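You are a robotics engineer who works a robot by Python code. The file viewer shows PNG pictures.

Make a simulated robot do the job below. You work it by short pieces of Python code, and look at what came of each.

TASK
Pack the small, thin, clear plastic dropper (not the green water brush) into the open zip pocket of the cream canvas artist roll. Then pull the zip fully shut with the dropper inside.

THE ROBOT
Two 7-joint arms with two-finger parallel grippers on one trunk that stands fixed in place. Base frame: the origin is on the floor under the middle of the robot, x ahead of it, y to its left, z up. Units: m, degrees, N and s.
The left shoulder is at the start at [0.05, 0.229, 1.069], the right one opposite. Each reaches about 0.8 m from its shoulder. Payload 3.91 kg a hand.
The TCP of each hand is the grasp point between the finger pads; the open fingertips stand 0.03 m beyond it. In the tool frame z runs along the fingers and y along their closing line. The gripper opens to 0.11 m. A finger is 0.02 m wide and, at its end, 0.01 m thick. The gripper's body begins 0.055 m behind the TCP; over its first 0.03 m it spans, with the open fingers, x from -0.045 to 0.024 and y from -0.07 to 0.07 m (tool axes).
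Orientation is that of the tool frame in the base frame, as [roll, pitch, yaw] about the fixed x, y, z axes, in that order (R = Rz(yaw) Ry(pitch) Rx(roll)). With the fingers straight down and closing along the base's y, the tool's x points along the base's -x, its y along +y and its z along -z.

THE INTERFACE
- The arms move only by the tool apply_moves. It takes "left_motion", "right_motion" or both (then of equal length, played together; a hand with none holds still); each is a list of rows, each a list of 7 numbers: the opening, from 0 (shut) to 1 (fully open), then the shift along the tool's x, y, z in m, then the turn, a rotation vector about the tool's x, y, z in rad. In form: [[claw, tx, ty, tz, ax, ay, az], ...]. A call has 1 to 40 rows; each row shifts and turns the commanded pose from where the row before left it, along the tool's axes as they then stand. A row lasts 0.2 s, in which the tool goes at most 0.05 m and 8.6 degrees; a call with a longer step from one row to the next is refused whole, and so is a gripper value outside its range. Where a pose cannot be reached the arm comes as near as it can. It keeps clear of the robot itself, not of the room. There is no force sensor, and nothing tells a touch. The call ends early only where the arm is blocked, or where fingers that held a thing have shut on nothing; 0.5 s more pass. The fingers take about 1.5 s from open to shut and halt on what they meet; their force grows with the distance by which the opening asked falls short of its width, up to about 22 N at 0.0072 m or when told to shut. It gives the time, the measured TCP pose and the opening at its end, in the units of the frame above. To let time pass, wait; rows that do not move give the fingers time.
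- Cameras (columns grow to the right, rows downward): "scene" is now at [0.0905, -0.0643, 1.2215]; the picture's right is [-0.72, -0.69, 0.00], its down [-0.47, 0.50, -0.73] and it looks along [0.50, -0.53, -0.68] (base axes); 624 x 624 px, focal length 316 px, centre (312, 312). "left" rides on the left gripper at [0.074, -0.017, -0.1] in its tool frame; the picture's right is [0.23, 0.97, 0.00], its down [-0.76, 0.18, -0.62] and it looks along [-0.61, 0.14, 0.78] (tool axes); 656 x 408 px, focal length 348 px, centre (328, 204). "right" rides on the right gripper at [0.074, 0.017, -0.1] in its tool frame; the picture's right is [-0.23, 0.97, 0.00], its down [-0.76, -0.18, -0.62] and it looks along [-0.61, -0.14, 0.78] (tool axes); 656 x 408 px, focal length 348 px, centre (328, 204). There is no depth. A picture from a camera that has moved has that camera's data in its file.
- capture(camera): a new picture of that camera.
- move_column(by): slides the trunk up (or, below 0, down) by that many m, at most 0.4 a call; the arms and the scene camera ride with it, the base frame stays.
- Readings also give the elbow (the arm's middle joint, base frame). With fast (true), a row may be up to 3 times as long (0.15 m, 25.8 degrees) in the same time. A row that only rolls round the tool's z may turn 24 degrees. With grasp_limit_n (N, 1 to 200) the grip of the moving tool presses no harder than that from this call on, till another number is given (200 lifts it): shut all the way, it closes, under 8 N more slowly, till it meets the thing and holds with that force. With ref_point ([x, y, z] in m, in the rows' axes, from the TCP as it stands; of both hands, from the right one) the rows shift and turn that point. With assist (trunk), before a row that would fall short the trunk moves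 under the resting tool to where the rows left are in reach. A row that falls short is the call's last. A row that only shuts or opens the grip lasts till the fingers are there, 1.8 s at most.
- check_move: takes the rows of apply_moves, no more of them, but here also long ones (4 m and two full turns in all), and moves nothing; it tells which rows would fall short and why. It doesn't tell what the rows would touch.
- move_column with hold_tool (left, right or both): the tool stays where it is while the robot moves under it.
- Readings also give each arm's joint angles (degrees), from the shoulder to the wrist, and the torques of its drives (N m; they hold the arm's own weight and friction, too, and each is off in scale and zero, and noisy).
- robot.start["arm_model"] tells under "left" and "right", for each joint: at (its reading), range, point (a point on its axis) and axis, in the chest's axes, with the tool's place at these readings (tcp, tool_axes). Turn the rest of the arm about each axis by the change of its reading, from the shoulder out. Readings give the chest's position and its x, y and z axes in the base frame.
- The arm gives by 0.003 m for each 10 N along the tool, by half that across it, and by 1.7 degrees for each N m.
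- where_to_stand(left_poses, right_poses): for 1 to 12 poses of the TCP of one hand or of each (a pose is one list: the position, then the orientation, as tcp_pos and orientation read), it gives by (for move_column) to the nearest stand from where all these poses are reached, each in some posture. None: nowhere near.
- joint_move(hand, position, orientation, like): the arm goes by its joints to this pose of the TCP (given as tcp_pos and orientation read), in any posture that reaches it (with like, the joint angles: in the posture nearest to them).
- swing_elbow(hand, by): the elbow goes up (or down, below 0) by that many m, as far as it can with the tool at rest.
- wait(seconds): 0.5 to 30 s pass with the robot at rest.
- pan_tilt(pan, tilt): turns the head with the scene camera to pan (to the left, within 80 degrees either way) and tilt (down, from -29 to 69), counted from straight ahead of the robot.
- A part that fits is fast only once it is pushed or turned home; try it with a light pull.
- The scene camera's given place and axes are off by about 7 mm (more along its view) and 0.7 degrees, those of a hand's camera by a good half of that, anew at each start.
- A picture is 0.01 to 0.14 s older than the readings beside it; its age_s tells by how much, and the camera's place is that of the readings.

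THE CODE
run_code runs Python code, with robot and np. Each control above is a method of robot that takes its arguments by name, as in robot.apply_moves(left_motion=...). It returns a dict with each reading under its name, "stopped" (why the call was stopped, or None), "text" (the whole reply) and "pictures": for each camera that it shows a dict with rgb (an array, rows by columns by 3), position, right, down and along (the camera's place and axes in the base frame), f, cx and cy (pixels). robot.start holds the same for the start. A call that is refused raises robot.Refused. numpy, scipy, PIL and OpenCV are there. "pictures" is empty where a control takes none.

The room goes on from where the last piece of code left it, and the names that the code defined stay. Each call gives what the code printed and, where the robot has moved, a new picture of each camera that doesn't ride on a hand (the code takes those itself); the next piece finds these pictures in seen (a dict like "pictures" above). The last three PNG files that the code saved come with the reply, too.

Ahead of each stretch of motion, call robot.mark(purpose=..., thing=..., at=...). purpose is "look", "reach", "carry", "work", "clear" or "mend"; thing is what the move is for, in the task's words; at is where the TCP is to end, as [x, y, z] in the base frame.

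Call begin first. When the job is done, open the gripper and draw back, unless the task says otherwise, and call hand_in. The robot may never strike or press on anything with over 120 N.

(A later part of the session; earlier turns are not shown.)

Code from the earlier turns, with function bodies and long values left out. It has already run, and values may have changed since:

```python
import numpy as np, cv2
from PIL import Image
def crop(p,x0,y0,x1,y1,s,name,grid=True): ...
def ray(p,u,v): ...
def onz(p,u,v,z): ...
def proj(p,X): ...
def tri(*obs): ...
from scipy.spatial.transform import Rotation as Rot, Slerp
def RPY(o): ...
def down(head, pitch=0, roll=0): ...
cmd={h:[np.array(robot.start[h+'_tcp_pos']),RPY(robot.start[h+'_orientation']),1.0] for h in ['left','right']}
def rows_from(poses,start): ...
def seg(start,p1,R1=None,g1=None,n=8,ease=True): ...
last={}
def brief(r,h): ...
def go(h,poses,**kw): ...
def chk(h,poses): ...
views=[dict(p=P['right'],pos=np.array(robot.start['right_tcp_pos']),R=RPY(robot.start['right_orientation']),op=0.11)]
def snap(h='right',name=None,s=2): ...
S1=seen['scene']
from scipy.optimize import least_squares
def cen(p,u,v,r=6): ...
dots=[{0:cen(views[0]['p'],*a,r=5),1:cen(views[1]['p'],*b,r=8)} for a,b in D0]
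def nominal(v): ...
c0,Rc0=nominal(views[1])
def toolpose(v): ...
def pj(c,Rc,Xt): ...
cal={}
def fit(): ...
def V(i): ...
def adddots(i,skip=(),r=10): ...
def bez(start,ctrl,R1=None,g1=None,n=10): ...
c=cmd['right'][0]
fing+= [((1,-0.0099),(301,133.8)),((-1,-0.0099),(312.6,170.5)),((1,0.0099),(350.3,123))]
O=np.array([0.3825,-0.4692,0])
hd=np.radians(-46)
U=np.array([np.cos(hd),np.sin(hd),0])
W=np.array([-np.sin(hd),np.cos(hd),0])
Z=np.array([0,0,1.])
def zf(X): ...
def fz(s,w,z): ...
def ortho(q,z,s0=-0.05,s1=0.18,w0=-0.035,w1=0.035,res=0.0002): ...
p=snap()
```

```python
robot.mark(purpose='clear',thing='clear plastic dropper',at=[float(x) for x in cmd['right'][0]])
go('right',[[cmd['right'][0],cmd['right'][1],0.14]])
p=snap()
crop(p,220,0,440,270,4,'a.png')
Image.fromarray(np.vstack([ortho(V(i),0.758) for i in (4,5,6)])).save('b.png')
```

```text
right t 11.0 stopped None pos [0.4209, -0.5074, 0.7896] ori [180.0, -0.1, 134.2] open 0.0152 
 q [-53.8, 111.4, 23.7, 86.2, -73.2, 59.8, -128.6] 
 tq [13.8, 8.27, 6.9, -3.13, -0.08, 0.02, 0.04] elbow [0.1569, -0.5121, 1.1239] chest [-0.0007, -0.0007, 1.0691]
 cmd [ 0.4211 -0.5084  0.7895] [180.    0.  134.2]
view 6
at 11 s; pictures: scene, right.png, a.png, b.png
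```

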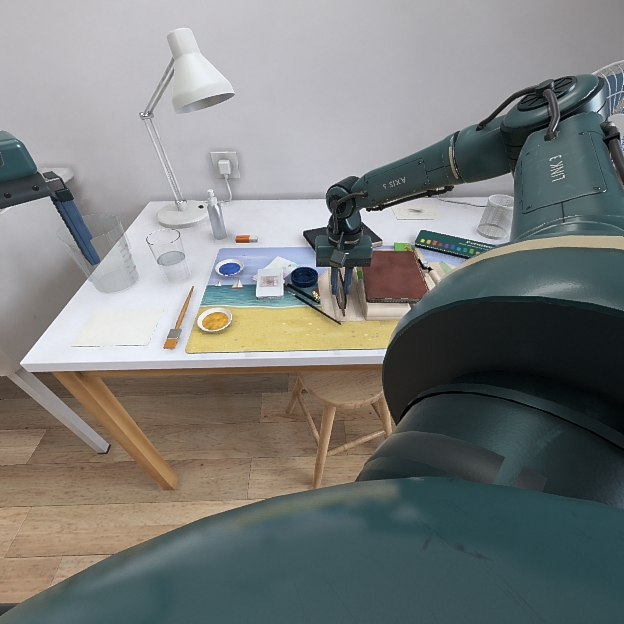

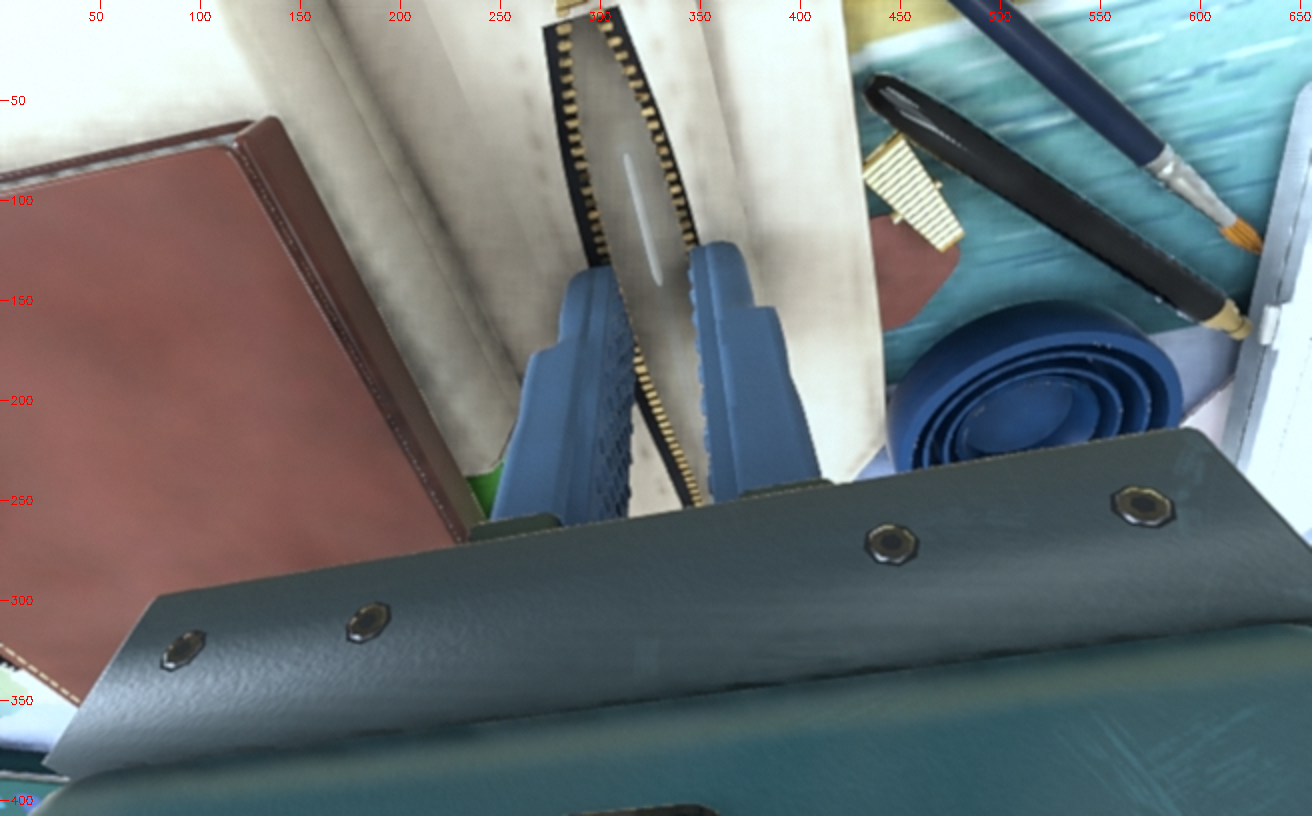

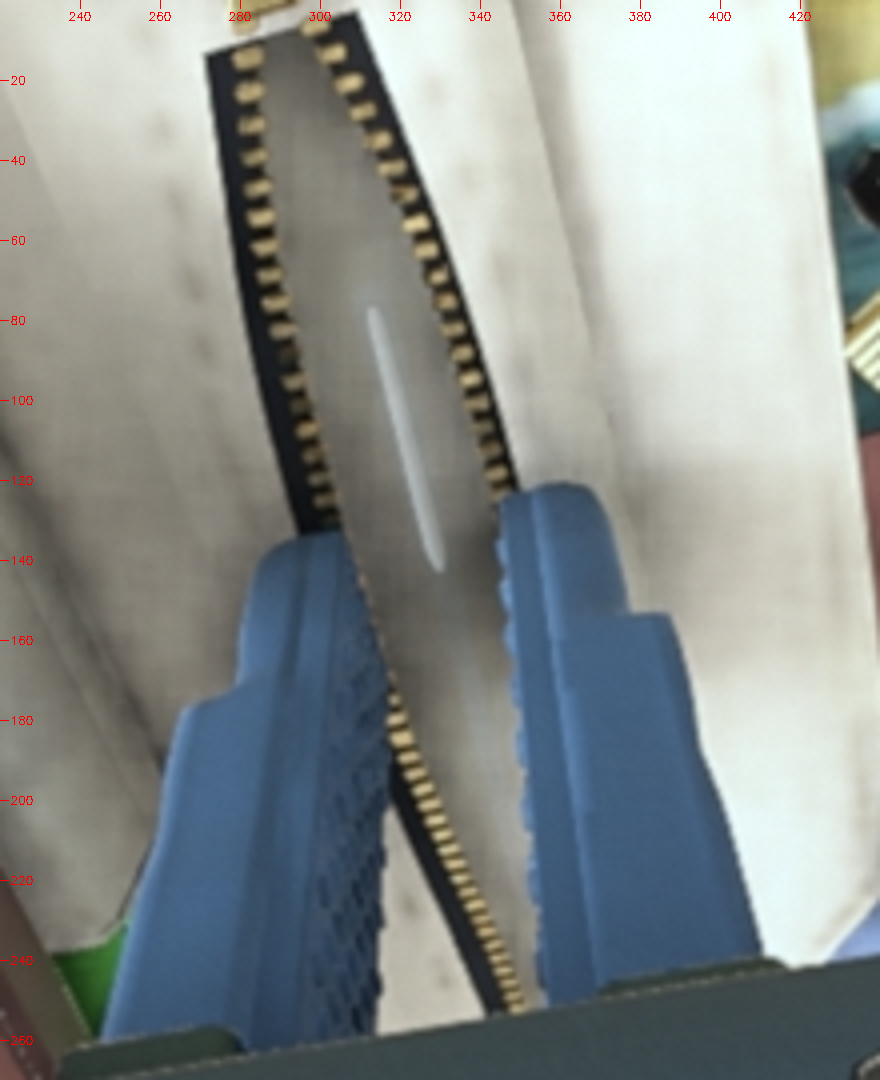

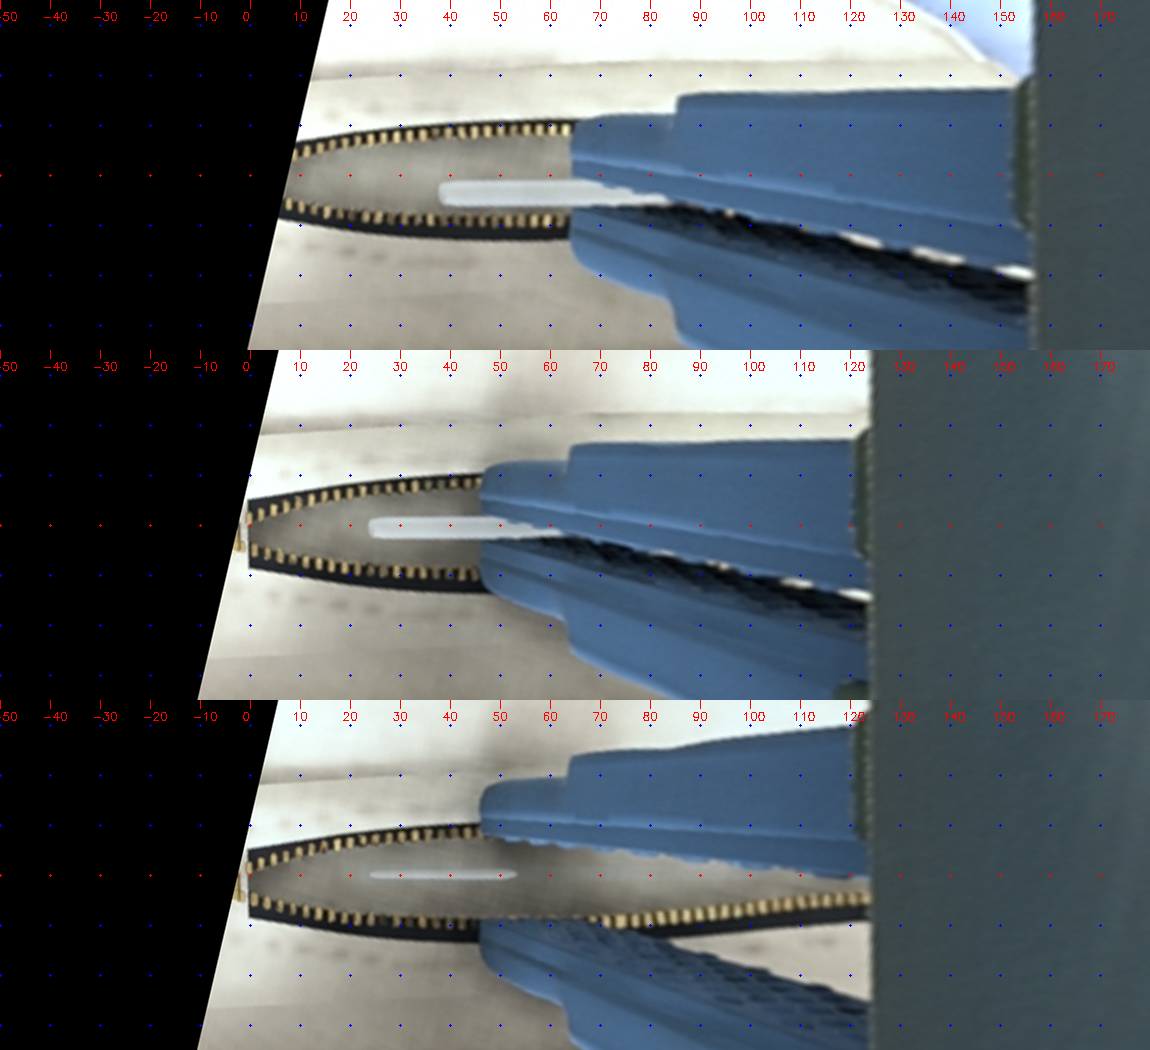

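```python
robot.mark(purpose='reach',thing='zip pull tab',at=[float(x) for x in fz(-0.018,0.0005,0.789)])
go('right',bez(cmd['right'],[fz(0.053,0.0005,0.812),fz(-0.005,0.0005,0.815),fz(-0.018,0.0005,0.803)],down(-45.8),0.16,n=7))
print(zf(last['r']['right_tcp_pos']))
p=snap()
crop(p,260,70,400,270,5,'a.png')
Image.fromarray(np.vstack([ortho(V(i),0.7615) for i in (0,1,7)])).save('b.png')
```

```text
right t 12.7 stopped None pos [0.3706, -0.4553, 0.8036] ori [179.9, 0.2, 134.2] open 0.0184 
 q [-38.2, 99.7, 18.3, 106.0, -88.1, 68.3, -113.8] 
 tq [11.43, 9.7, 7.21, -1.36, -0.16, 0.06, 0.06] elbow [0.0998, -0.5357, 1.1026] chest [-0.0007, -0.0007, 1.0685]
 cmd [ 0.3704 -0.4559  0.803 ] [180.    0.  134.2]
[-0.0183  0.0011  0.8036]
view 7
at 13 s; pictures: scene, right.png, a.png, b.png
```

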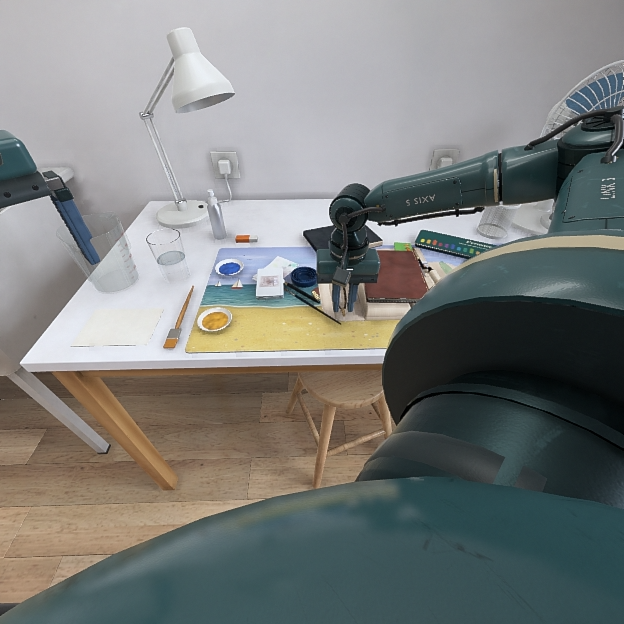

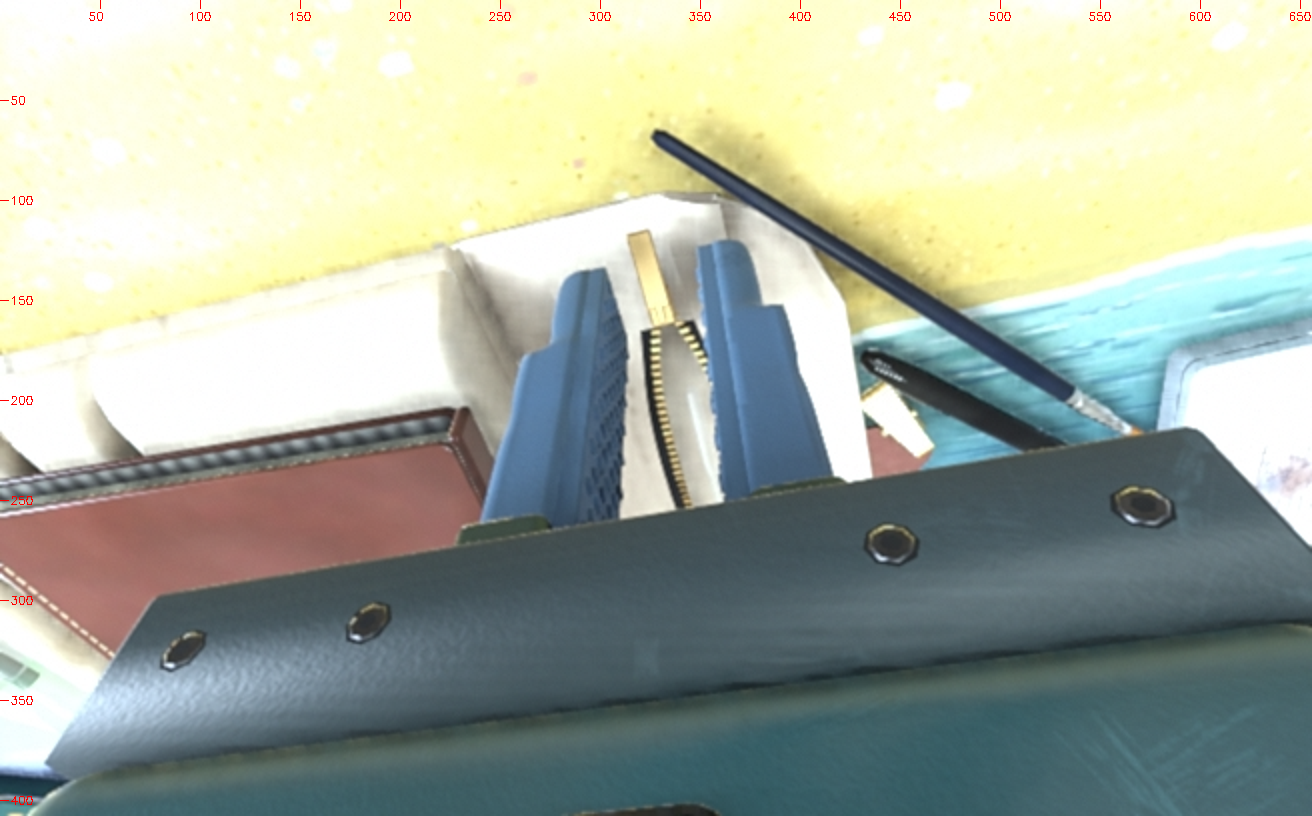

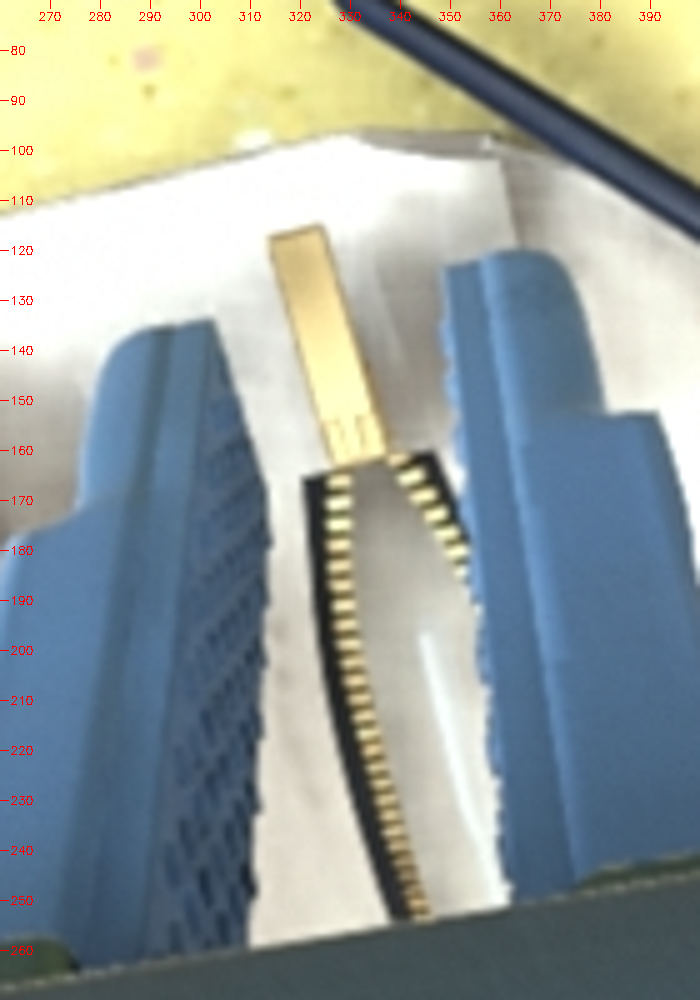

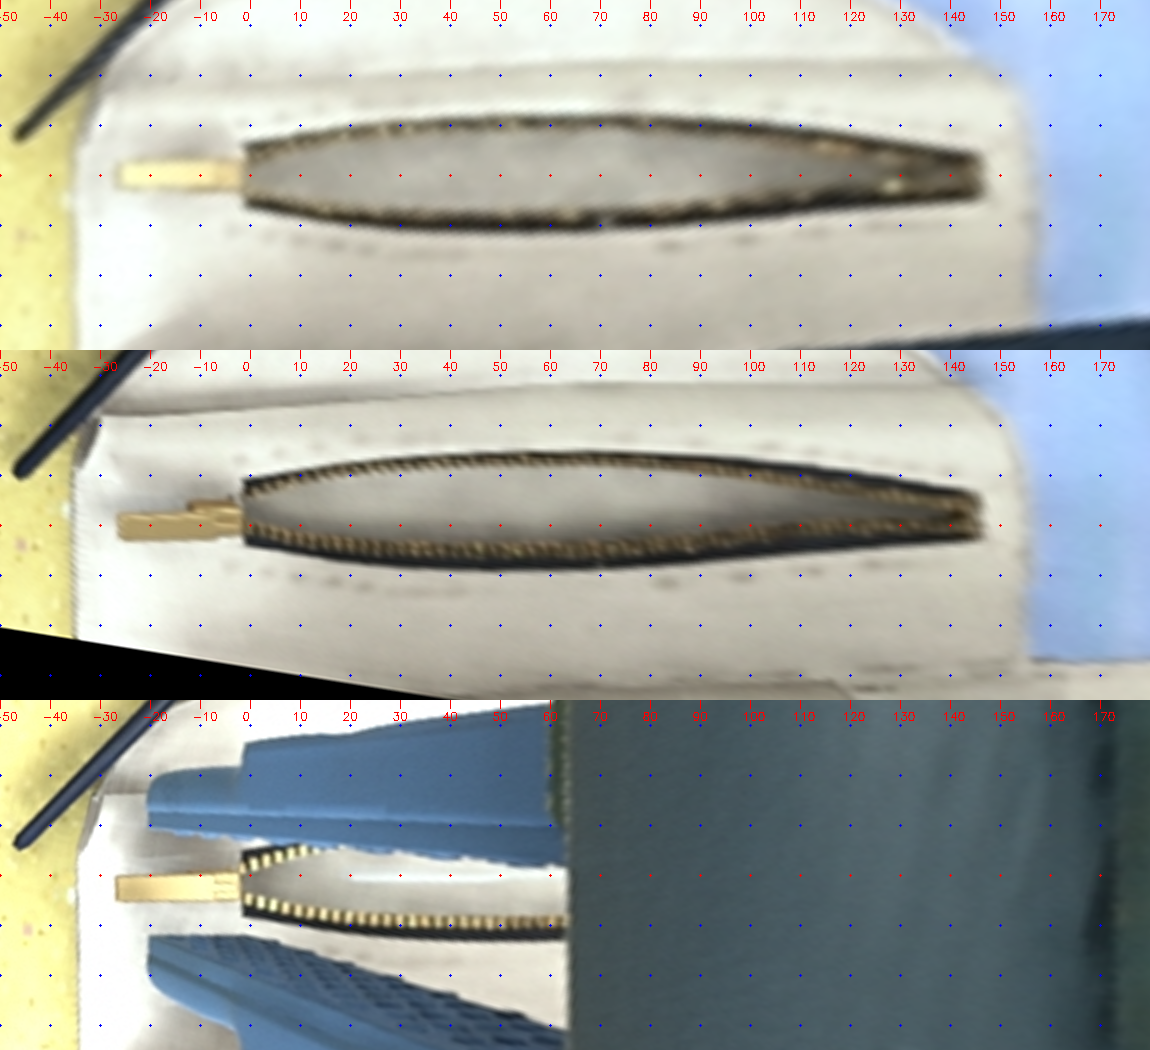

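```python
q=V(7)
for k,xy in enumerate(cal['XY']): print(k,proj(q,np.r_[xy,cal['z']]))
for k,uv in [(4,(614.5,18)),(5,(476,48))]: pass
# candidates from view 0
for a in [(273.8,91.5),(281,87),(274.5,77.5),(297.5,100.5),(291.5,110.5),(264.5,79),(256,75.5),(251.5,81),(259,119.7),(207.5,54),(174,47.5),(172,64)]:
    X=onz(V(0),*a,cal['z']); print(a,proj(q,X))
print(toolpose(views[7])[0],views[7]['pos'],toolpose(views[7])[1].as_euler('xyz',degrees=True))
crop(p,0,0,656,160,2,'a.png')
crop(p,300,100,370,185,12,'b.png')
```

```text
0 [1012.2637 -311.2933]
1 [1019.6156 -231.085 ]
2 [ 777.0043 -115.4205]
3 [622.7571  17.5743]
4 [482.5676  47.3703]
5 [442.8871  17.1802]
6 [501.9848 -40.5751]
7 [409.9158 -17.3204]
8 [ 580.7364 -140.2555]
9 [1156.4149 -336.0072]
10 [294.6645  81.6234]
11 [1547.261  -486.2052]
12 [572.9309  39.6739]
13 [523.6501  78.9244]
14 [632.754  -51.4261]
(273.8, 91.5) [204.0073  32.4282]
(281, 87) [204.186    8.2494]
(274.5, 77.5) [174.9539   0.7837]
(297.5, 100.5) [257.5446   3.6485]
(291.5, 110.5) [268.7697  38.2221]
(264.5, 79) [165.8873  24.2329]
(256, 75.5) [148.622   33.2577]
(251.5, 81) [155.0987  52.5005]
(259, 119.7) [239.7734 112.7582]
(207.5, 54) [59.2794 75.6429]
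(174, 47.5) [ 23.9243 113.4405]
(172, 64) [ 53.6117 141.3778]
[ 0.3704 -0.4567  0.8043] [ 0.3706 -0.4553  0.8036] [179.7572   0.3198 134.131 ]
at 13 s; pictures: a.png, b.png
```

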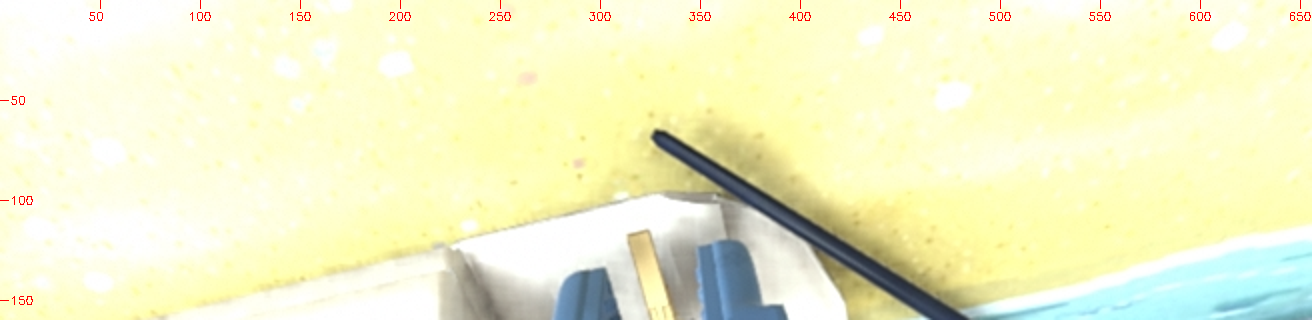

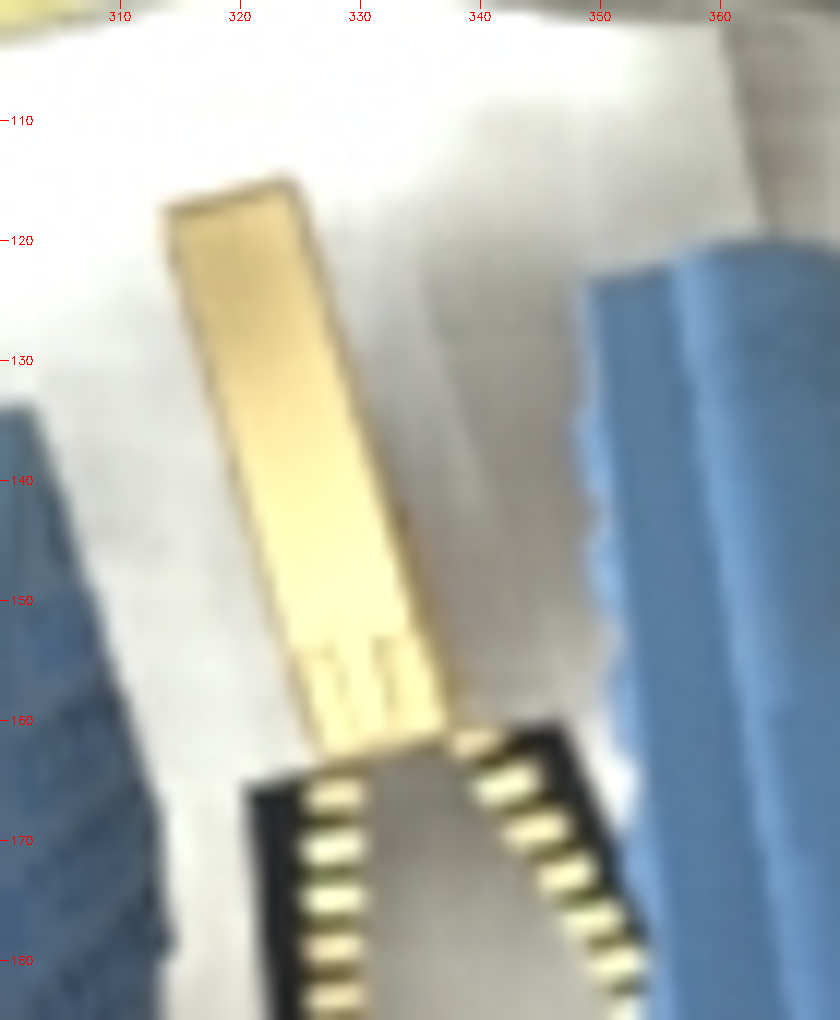

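```python
for v in views: print(toolpose(v)[0]-v['pos'],np.degrees((v['R'].inv()*toolpose(v)[1]).as_rotvec()),v['p']['age_s'])
r=robot.capture(camera='right');p2=r['pictures']['right'];print(r.keys(),p2['position']-p['position'],p2['along']-p['along'])
g=lambda a:cv2.cvtColor(a['rgb'],cv2.COLOR_RGB2GRAY).astype('f4')[40:200,400:620]
print(cv2.phaseCorrelate(g(p),g(p2)))
for k,uv in [(3,(614.5,18)),(4,(476,48)),(5,(436,18)),(10,(289.3,81.7))]: dots[k][7]=cen(p,*uv,r=12 if k<10 else 6)
for a,b in [((273.8,91.5),(198,32.5)),((291.5,110.5),(263.5,39)),((172,64),(49,141)),((207.5,54),(54,76))]:
    dots.append({0:cen(views[0]['p'],*a,r=5),7:cen(p,*b,r=11)})
fit()
for k,obs in [('tabL',[(1,49.2,71.5),(7,324.4,114.6),(0,290,147.2)]),('tabR',[(1,40.3,68.7),(7,313.6,117.2),(0,285.7,145.3)]),('zl',[(0,282,166),(1,65.6,111.3),(7,346.6,160)]),('zr',[(0,272.3,160.7),(1,42.8,105.2),(7,320.4,165.5)]),('farL',[(0,230,241.7),(1,74.8,254)]),('farR',[(0,223.8,240),(1,62.8,252.5)])]:
    X,e=tri(*[(V(i),u,v) for i,u,v in obs]);print(k,zf(X),np.array(e))
print('tcp by fit',zf(toolpose(views[7])[0]+cal['e'][7,:3]))
```

```text
[0.     0.0002 0.    ] [-0.1213 -0.1033 -0.0503] 0.019
[0. 0. 0.] [0. 0. 0.] 0.045
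[ 0.0013 -0.0008  0.0017] [ 0.0378 -0.273  -0.0642] 0.016
[ 0.0024 -0.0009  0.0021] [-0.0236 -0.0399 -0.1096] 0.041
[ 0.0011 -0.0012  0.0004] [-0.1338 -0.1015 -0.0742] 0.048
[-0.0009 -0.0007  0.0015] [ 0.0229 -0.1062  0.0442] 0.026
[-0.0008 -0.0006  0.0016] [ 0.0238 -0.1078  0.0357] 0.023
[-0.0002 -0.0014  0.0007] [-0.1425 -0.12    0.0686] 0.017
dict_keys(['stopped', 'text', 'taken', 'pictures']) [0. 0. 0.] [0. 0. 0.]
((0.5056662458695911, 0.03277810089208799), 0.9502156096564399)
cost 51.79186664773574 202 
x [-0.0008 -0.0018 -0.002  -0.0068  0.001   0.0045  0.7507  0.0095  0.03  ] 
sd [0.0003 0.0002 0.0005 0.0019 0.0013 0.0013 0.0006 0.0001 0.0004]
[[-0.0003 -0.0003  0.0002  0.0002 -0.      0.0007]
 [ 0.0004 -0.0002  0.0003  0.0003 -0.0005 -0.0005]
 [-0.0004 -0.0003 -0.0001  0.      0.0003  0.    ]
 [-0.0008 -0.     -0.0007  0.0002  0.0005  0.0005]
 [-0.     -0.     -0.     -0.      0.      0.    ]
 [-0.     -0.      0.      0.      0.     -0.    ]
 [ 0.      0.      0.     -0.      0.      0.    ]
 [ 0.0011  0.0009  0.0002 -0.0013 -0.0002  0.0006]]
tabL [-0.0269  0.0012  0.7611] [0.0002 0.0002 0.0003]
tabR [-0.0266 -0.0038  0.7609] [0.0001 0.0002 0.0002]
zl [0.0012 0.006  0.7569] [0.0002 0.0003 0.0001]
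zr [ 0.0005 -0.007   0.7582] [0.0002 0.0002 0.0003]
farL [0.149  0.0037 0.757 ] [0.0004 0.0004]
farR [ 0.1482 -0.0052  0.759 ] [0.0003 0.0003]
tcp by fit [-0.0173  0.0014  0.8045]
at 13 s; pictures: none, as the robot has not moved
```

```python
cmds=[(views[0]['pos'],views[0]['R']),([0.44,-0.296,0.875],down(-11.5)),([0.4511,-0.2927,0.805],down(-12.3)),([0.4493,-0.2927,0.7820],down(-12.4)),([0.424,-0.512,0.815],down(-46)),(fz(0.055,0.0005,0.7895),down(-45.8)),(fz(0.055,0.0005,0.7895),down(-45.8)),(fz(-0.018,0.0005,0.803),down(-45.8))]
for v,c in zip(views,cmds): v['cmd']=(np.array(c[0]),c[1])
tp_cam=toolpose
tp_read=lambda v:(v['pos'],v['R'])
tp_cmd=lambda v:v['cmd']
OBS=[('tabL',[(1,49.2,71.5),(7,324.4,114.6),(0,290,147.2)]),('tabR',[(1,40.3,68.7),(7,313.6,117.2),(0,285.7,145.3)]),('zl',[(0,282,166),(1,65.6,111.3),(7,346.6,160),(5,309.3,2.5)]),('zr',[(0,272.3,160.7),(1,42.8,105.2),(7,320.4,165.5),(5,271,13.3)]),('farL',[(0,230,241.7),(1,74.8,254)]),('farR',[(0,223.8,240),(1,62.8,252.5)])]
for nm,tp in [('cmd',tp_cmd),('read',tp_read)]:
    toolpose=tp;print(nm);fit()
    for k,obs in OBS:
        X,e=tri(*[(V(i),u,v) for i,u,v in obs]);print(k,zf(X),np.array(e))
    print('tcp by fit',zf(toolpose(views[7])[0]+cal['e'][7,:3]))
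```

```text
cmd
cost 51.75000396875556 202 
x [-0.0015 -0.0024 -0.0024 -0.0011  0.0039  0.003   0.7494  0.0095  0.03  ] 
sd [0.0003 0.0002 0.0005 0.0019 0.0013 0.0013 0.0006 0.0001 0.0004]
[[-0.0003 -0.0001  0.0002 -0.0004 -0.0002  0.0013]
 [-0.0002 -0.0001 -0.0003 -0.0003  0.0003 -0.0002]
 [-0.0001 -0.0001 -0.0001  0.0016  0.0007 -0.0038]
 [-0.      0.0001  0.0003 -0.0004 -0.0004  0.0021]
 [-0.     -0.      0.      0.      0.      0.    ]
 [ 0.     -0.     -0.     -0.      0.     -0.    ]
 [-0.      0.      0.      0.     -0.      0.    ]
 [ 0.0005  0.0003  0.     -0.001  -0.0003  0.0011]]
tabL [-0.0278  0.0006  0.7597] [0.0001 0.0003 0.0003]
tabR [-0.0275 -0.0045  0.7594] [0.0001 0.0003 0.0002]
zl [0.0003 0.0054 0.7552] [0.0003 0.0004 0.0002 0.0002]
zr [ 0.0001 -0.0078  0.756 ] [0.0005 0.0001 0.0002 0.0005]
farL [0.1478 0.0031 0.7552] [0.0005 0.0005]
farR [ 0.147  -0.0057  0.7571] [0.0003 0.0003]
tcp by fit [-0.0179  0.0011  0.803 ]
read
cost 42.78737822403276 202 
x [-0.0015 -0.0025 -0.0023 -0.0015  0.0046  0.0028  0.7495  0.0095  0.03  ] 
sd [0.0003 0.0002 0.0005 0.0019 0.0013 0.0013 0.0006 0.0001 0.0004]
[[-0.0002 -0.      0.0003 -0.0007 -0.0005  0.0006]
 [-0.0004  0.0002 -0.0007 -0.0001  0.0007 -0.0001]
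 [-0.0001 -0.0004  0.0004  0.0001 -0.0002 -0.0003]
 [ 0.0003  0.      0.0002  0.0005  0.0002 -0.0006]
 [ 0.     -0.     -0.      0.      0.      0.    ]
 [ 0.      0.     -0.     -0.      0.      0.    ]
 [ 0.      0.     -0.     -0.      0.      0.    ]
 [ 0.0004  0.0002 -0.0002 -0.0003 -0.0003  0.0007]]
tabL [-0.0278  0.0011  0.7597] [0.0002 0.0003 0.0003]
tabR [-0.0274 -0.004   0.7595] [0.0001 0.0002 0.0001]
zl [-0.0001  0.006   0.7559] [0.0005 0.0003 0.0002 0.0003]
zr [-0.0003 -0.0072  0.7567] [0.0002 0.0003 0.0001 0.0003]
farL [0.1485 0.004  0.7543] [0.0002 0.0002]
farR [ 0.1478 -0.0049  0.7563] [0.0001 0.0001]
tcp by fit [-0.0181  0.0015  0.8034]
at 13 s; pictures: none, as the robot has not moved
```

```python
fing+=[((1,-0.0017),(319.3,130)),((1,0.0017),(330.7,127.5)),((1,-0.009),(302.8,133.5)),((1,0.009),(348.5,123.3))]
def fit():
    nv=len(views)
    def res(x):
        c=c0+x[:3]; Rc=Rc0*Rot.from_rotvec(x[3:6]); z=x[6]; hw=x[7]; off=x[8]
        r=list(x[:3]/0.003)+list(x[3:6]/0.006)+[(hw-0.01)/0.001,off/0.002]
        for (s,y),uv in fing: r+=list((pj(c,Rc,np.array([s*hw,y+np.sign(y)*off,0.03]))-uv)/0.5)
        e=x[9:9+6*nv].reshape(nv,6); r+=list((e[:,:3]/0.0005).ravel())+list((e[:,3:]/0.002).ravel())
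        XY=x[9+6*nv:].reshape(-1,2)
        T=[toolpose(v) for v in views]; T=[(t+e[i,:3],(R*Rot.from_rotvec(e[i,3:])).inv()) for i,(t,R) in enumerate(T)]
        for d,xy in zip(dots,XY):
            for i,uv in d.items(): r+=list((pj(c,Rc,T[i][1].apply(np.r_[xy,z]-T[i][0]))-uv)/0.3)
        return np.array(r)
    x0=np.r_[np.zeros(6),0.752,0.01,0.0,np.zeros(6*nv),np.concatenate([onz(views[min(d)]['p'],*d[min(d)],0.752)[:2] for d in dots])]
    s=least_squares(res,x0,x_scale=0.001); sd=np.sqrt(np.diag(np.linalg.inv(s.jac.T@s.jac)))
    print('cost',s.cost,len(s.fun),'\nx',s.x[:9],'\nsd',sd[:9])
    cal.update(c=c0+s.x[:3],Rc=Rc0*Rot.from_rotvec(s.x[3:6]),z=s.x[6],e=s.x[9:9+6*nv].reshape(nv,6),XY=s.x[9+6*nv:].reshape(-1,2))
fit();print(cal['e'])
for k,obs in OBS:
    X,e=tri(*[(V(i),u,v) for i,u,v in obs]);print(k,zf(X),np.array(e))
print('tcp by fit',zf(toolpose(views[7])[0]+cal['e'][7,:3]))
Image.fromarray(np.vstack([ortho(V(i),0.7585) for i in (0,6,7)])).save('b.png')
```

```text
cost 22.279372431454767 210 
x [-0.0002 -0.0023 -0.0046 -0.0019  0.0046  0.0029  0.752   0.0096  0.0008] 
sd [0.0004 0.0003 0.0004 0.0024 0.0016 0.0014 0.0006 0.0001 0.0001]
[[-0.0001  0.0001  0.0001 -0.0015 -0.0008  0.0005]
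 [-0.0003  0.0003 -0.0007 -0.0001  0.0012 -0.0003]
 [-0.0001 -0.0003  0.0004  0.0001 -0.0004 -0.0006]
 [ 0.0004  0.0001  0.0003  0.0006  0.0004 -0.0009]
 [-0.      0.     -0.     -0.     -0.     -0.    ]
 [ 0.      0.     -0.     -0.      0.      0.    ]
 [-0.      0.      0.      0.     -0.     -0.    ]
 [ 0.0001 -0.0002 -0.0002 -0.0001 -0.0006  0.0011]]
tabL [-0.029   0.0007  0.7621] [0.0002 0.0003 0.0003]
tabR [-0.0286 -0.0043  0.7618] [0.0001 0.0002 0.0002]
zl [-0.0014  0.0058  0.7583] [0.0006 0.0003 0.0002 0.0006]
zr [-0.0015 -0.0074  0.7591] [0.0001 0.0002 0.0003 0.0001]
farL [0.1472 0.0036 0.7567] [0.0002 0.0002]
farR [ 0.1465 -0.0052  0.7587] [0.0001 0.0001]
tcp by fit [-0.0181  0.001   0.8034]
at 13 s; pictures: b.png
```

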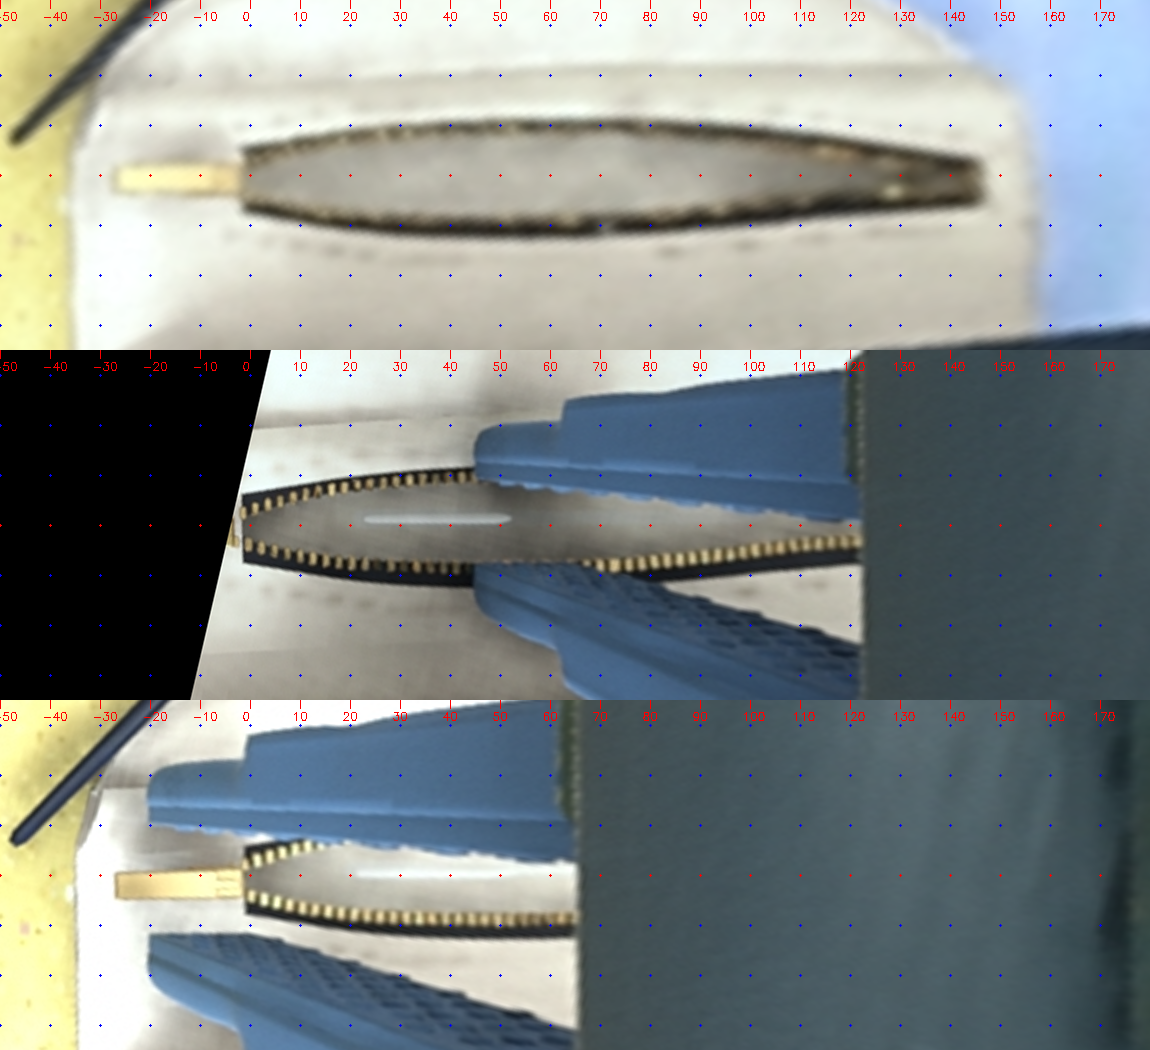

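```python
ps=seg(cmd['right'],fz(-0.0235,-0.002,0.7888),down(-45.7),0.125,n=3)
ps.append([ps[-1][0],ps[-1][1],0.0])
go('right',ps,grasp_limit_n=200)
print(zf(last['r']['right_tcp_pos']))
p=snap()
crop(p,260,70,400,270,5,'a.png')
```

```text
right t 14.2 stopped None pos [0.3644, -0.4539, 0.7891] ori [179.9, 0.2, 134.3] open 0.0047 
 q [-39.8, 99.4, 17.3, 106.8, -89.5, 65.9, -112.9] 
 tq [10.42, 9.89, 7.02, -1.85, -0.06, 0.08, 0.06] elbow [0.1026, -0.5362, 1.103] chest [-0.0007, -0.0007, 1.0685]
 cmd [ 0.3647 -0.4537  0.7888] [180.    0.  134.3]
[-0.0236 -0.0024  0.7891]
view 8
at 14 s; pictures: scene, right.png, a.png
```

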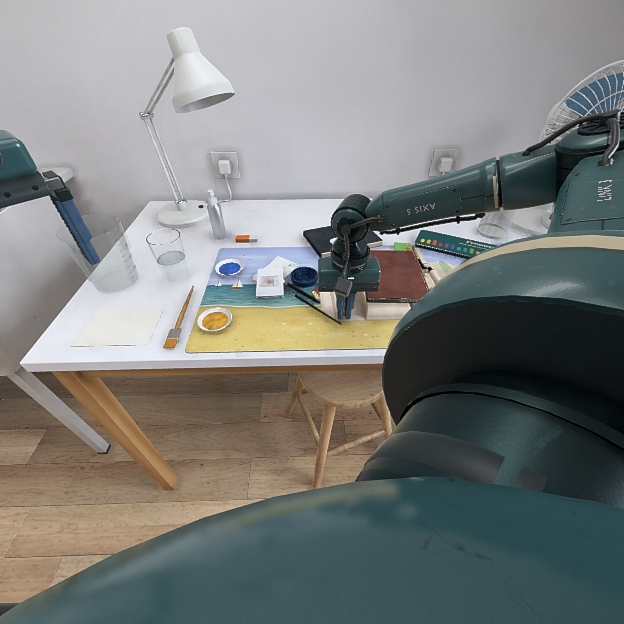

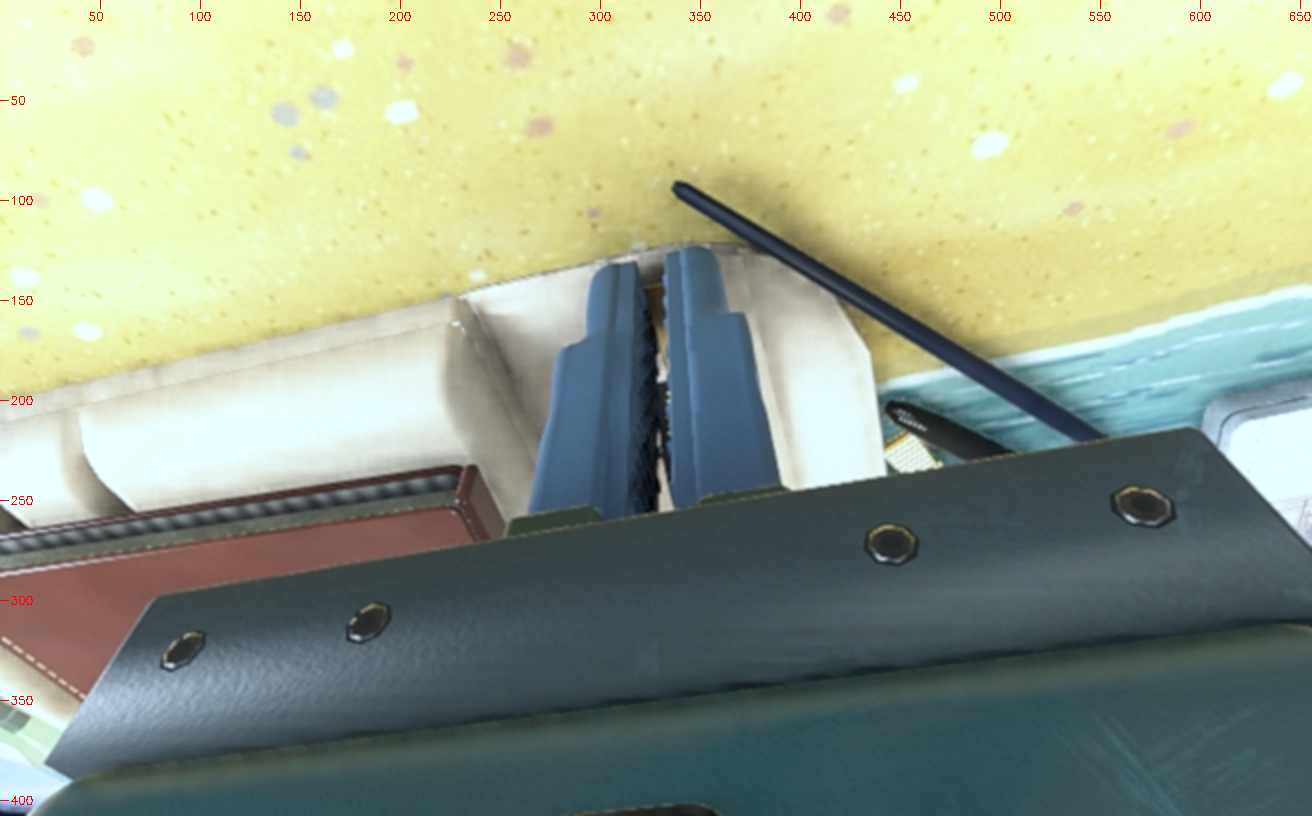

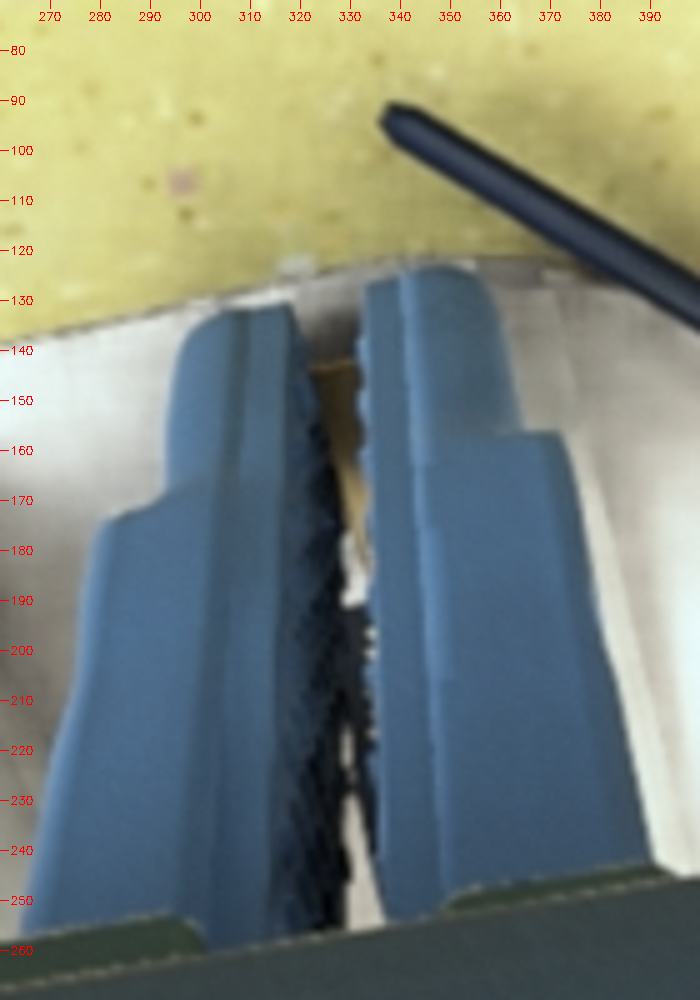

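```python
robot.mark(purpose='work',thing='zip',at=[float(x) for x in fz(0.127,-0.001,0.790)])
ps=[[fz(s,-0.0017,z),down(-45.8),0.0] for s,z in [(-0.022,0.7898),(-0.018,0.7903),(-0.012,0.7903),(-0.005,0.7903),(0.002,0.7903),(0.008,0.7903)]]
go('right',ps)
print(zf(last['r']['right_tcp_pos']))
p=snap()
Image.fromarray(np.vstack([ortho(V(i),0.7585,s0=-0.07,s1=0.16,w0=-0.05,w1=0.05) for i in (8,9)])).save('b.png')
```

```text
right t 15.9 stopped None pos [0.3869, -0.474, 0.7897] ori [179.8, -0.3, 133.5] open 0.0046 
 q [-44.9, 104.7, 19.6, 98.9, -82.4, 62.7, -118.5] 
 tq [13.81, 9.47, 7.38, -4.03, -1.34, -0.16, -0.35] elbow [0.1223, -0.5268, 1.1153] chest [-0.0008, -0.0005, 1.0685]
 cmd [ 0.3868 -0.4761  0.7903] [180.    0.  134.2]
[ 0.0065 -0.0002  0.7897]
view 9
at 16 s; pictures: scene, right.png, b.png
```

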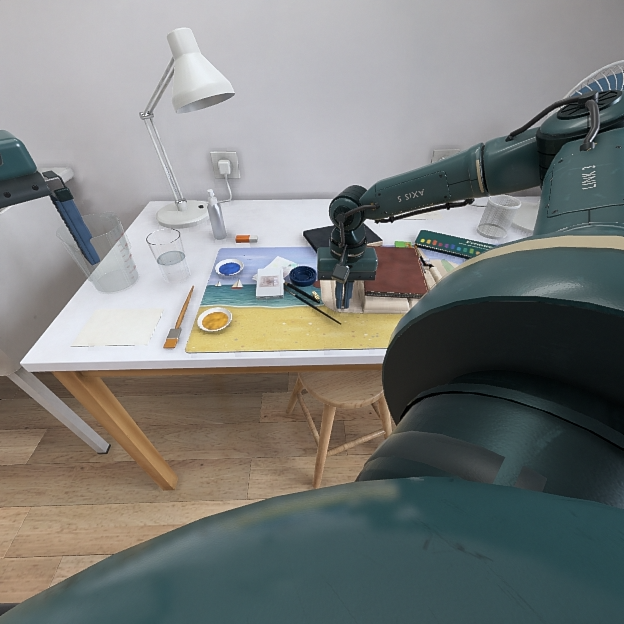

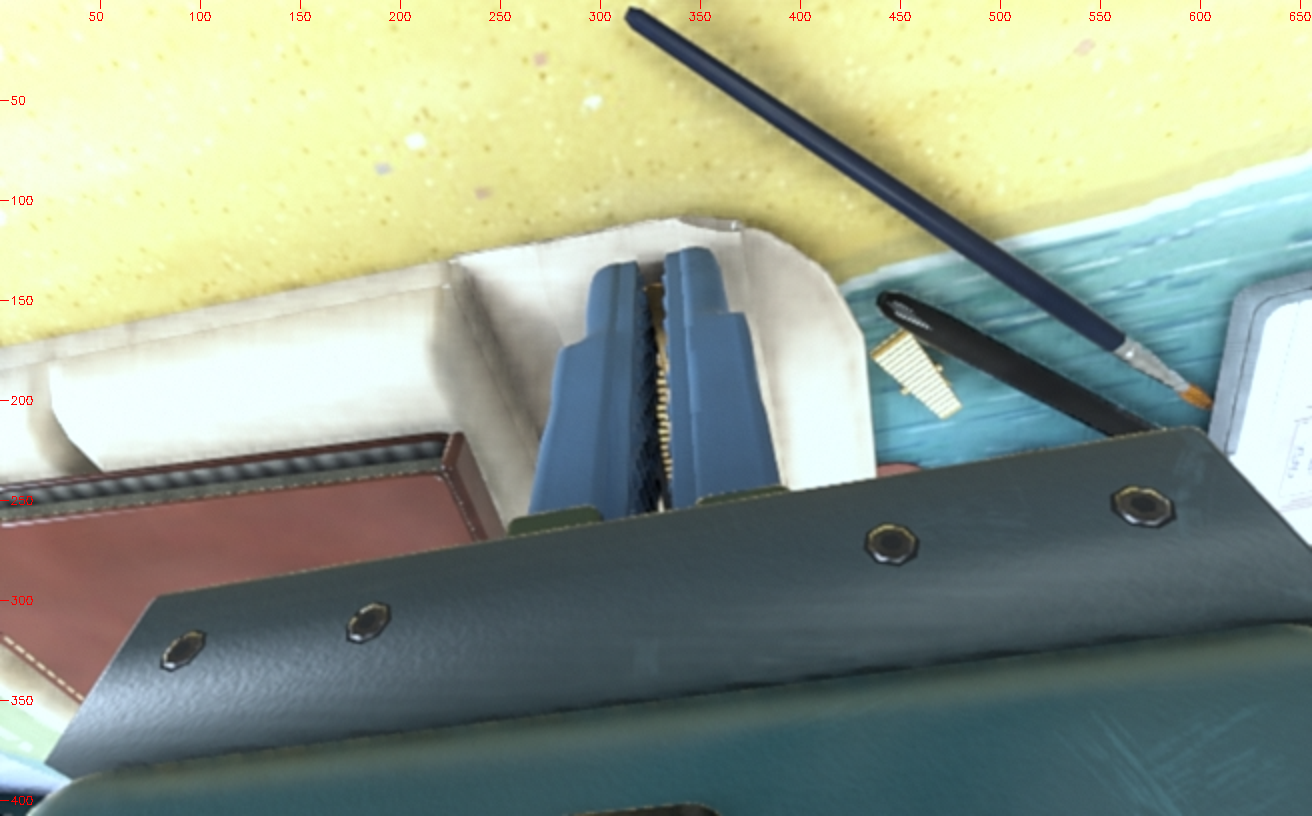

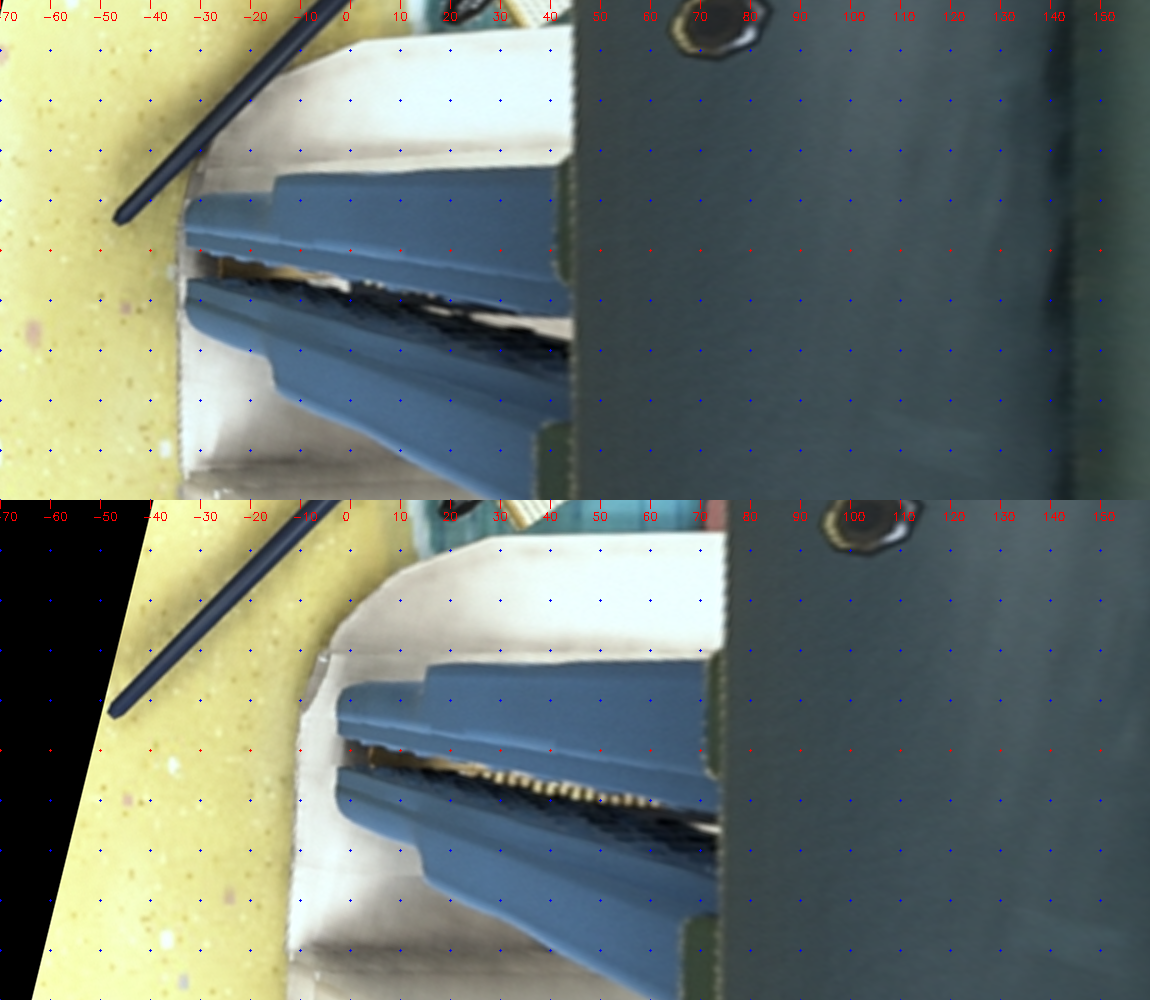

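```python
Image.fromarray(np.hstack([ortho(V(i),0.753,s0=-0.07,s1=0.09,w0=-0.22,w1=0.07,res=0.0003) for i in (8,9)])).save('b.png')
S2=seen['scene']
a=np.vstack([np.array(Image.fromarray(s['rgb']).crop((270,205,490,335)).resize((1100,650),Image.BICUBIC)) for s in (S1,S2)]);Image.fromarray(a).save('a.png')
for pitch in (0,30,50,70,80):
    R=down(-80,pitch);tip=fz(0.01,0.03,0.754);pos=tip-R.apply([0,0,0.03])
    try: print(pitch,robot.where_to_stand(left_poses=[[*map(float,pos),*map(float,R.as_euler('xyz',degrees=True))]])['text'])
    except Exception as e: print(e)
X,e=tri((V(6),313,76.7),(V(7),345,196.5));print(zf(X),e)
```

```text
0 by: None
30 by: None
50 by: None
70 by: None
80 by: None
[0.0239 0.0005 0.7548] [np.float64(0.00038334257095618603), np.float64(0.00038334257095604666)]
at 16 s; pictures: scene, b.png, a.png
```

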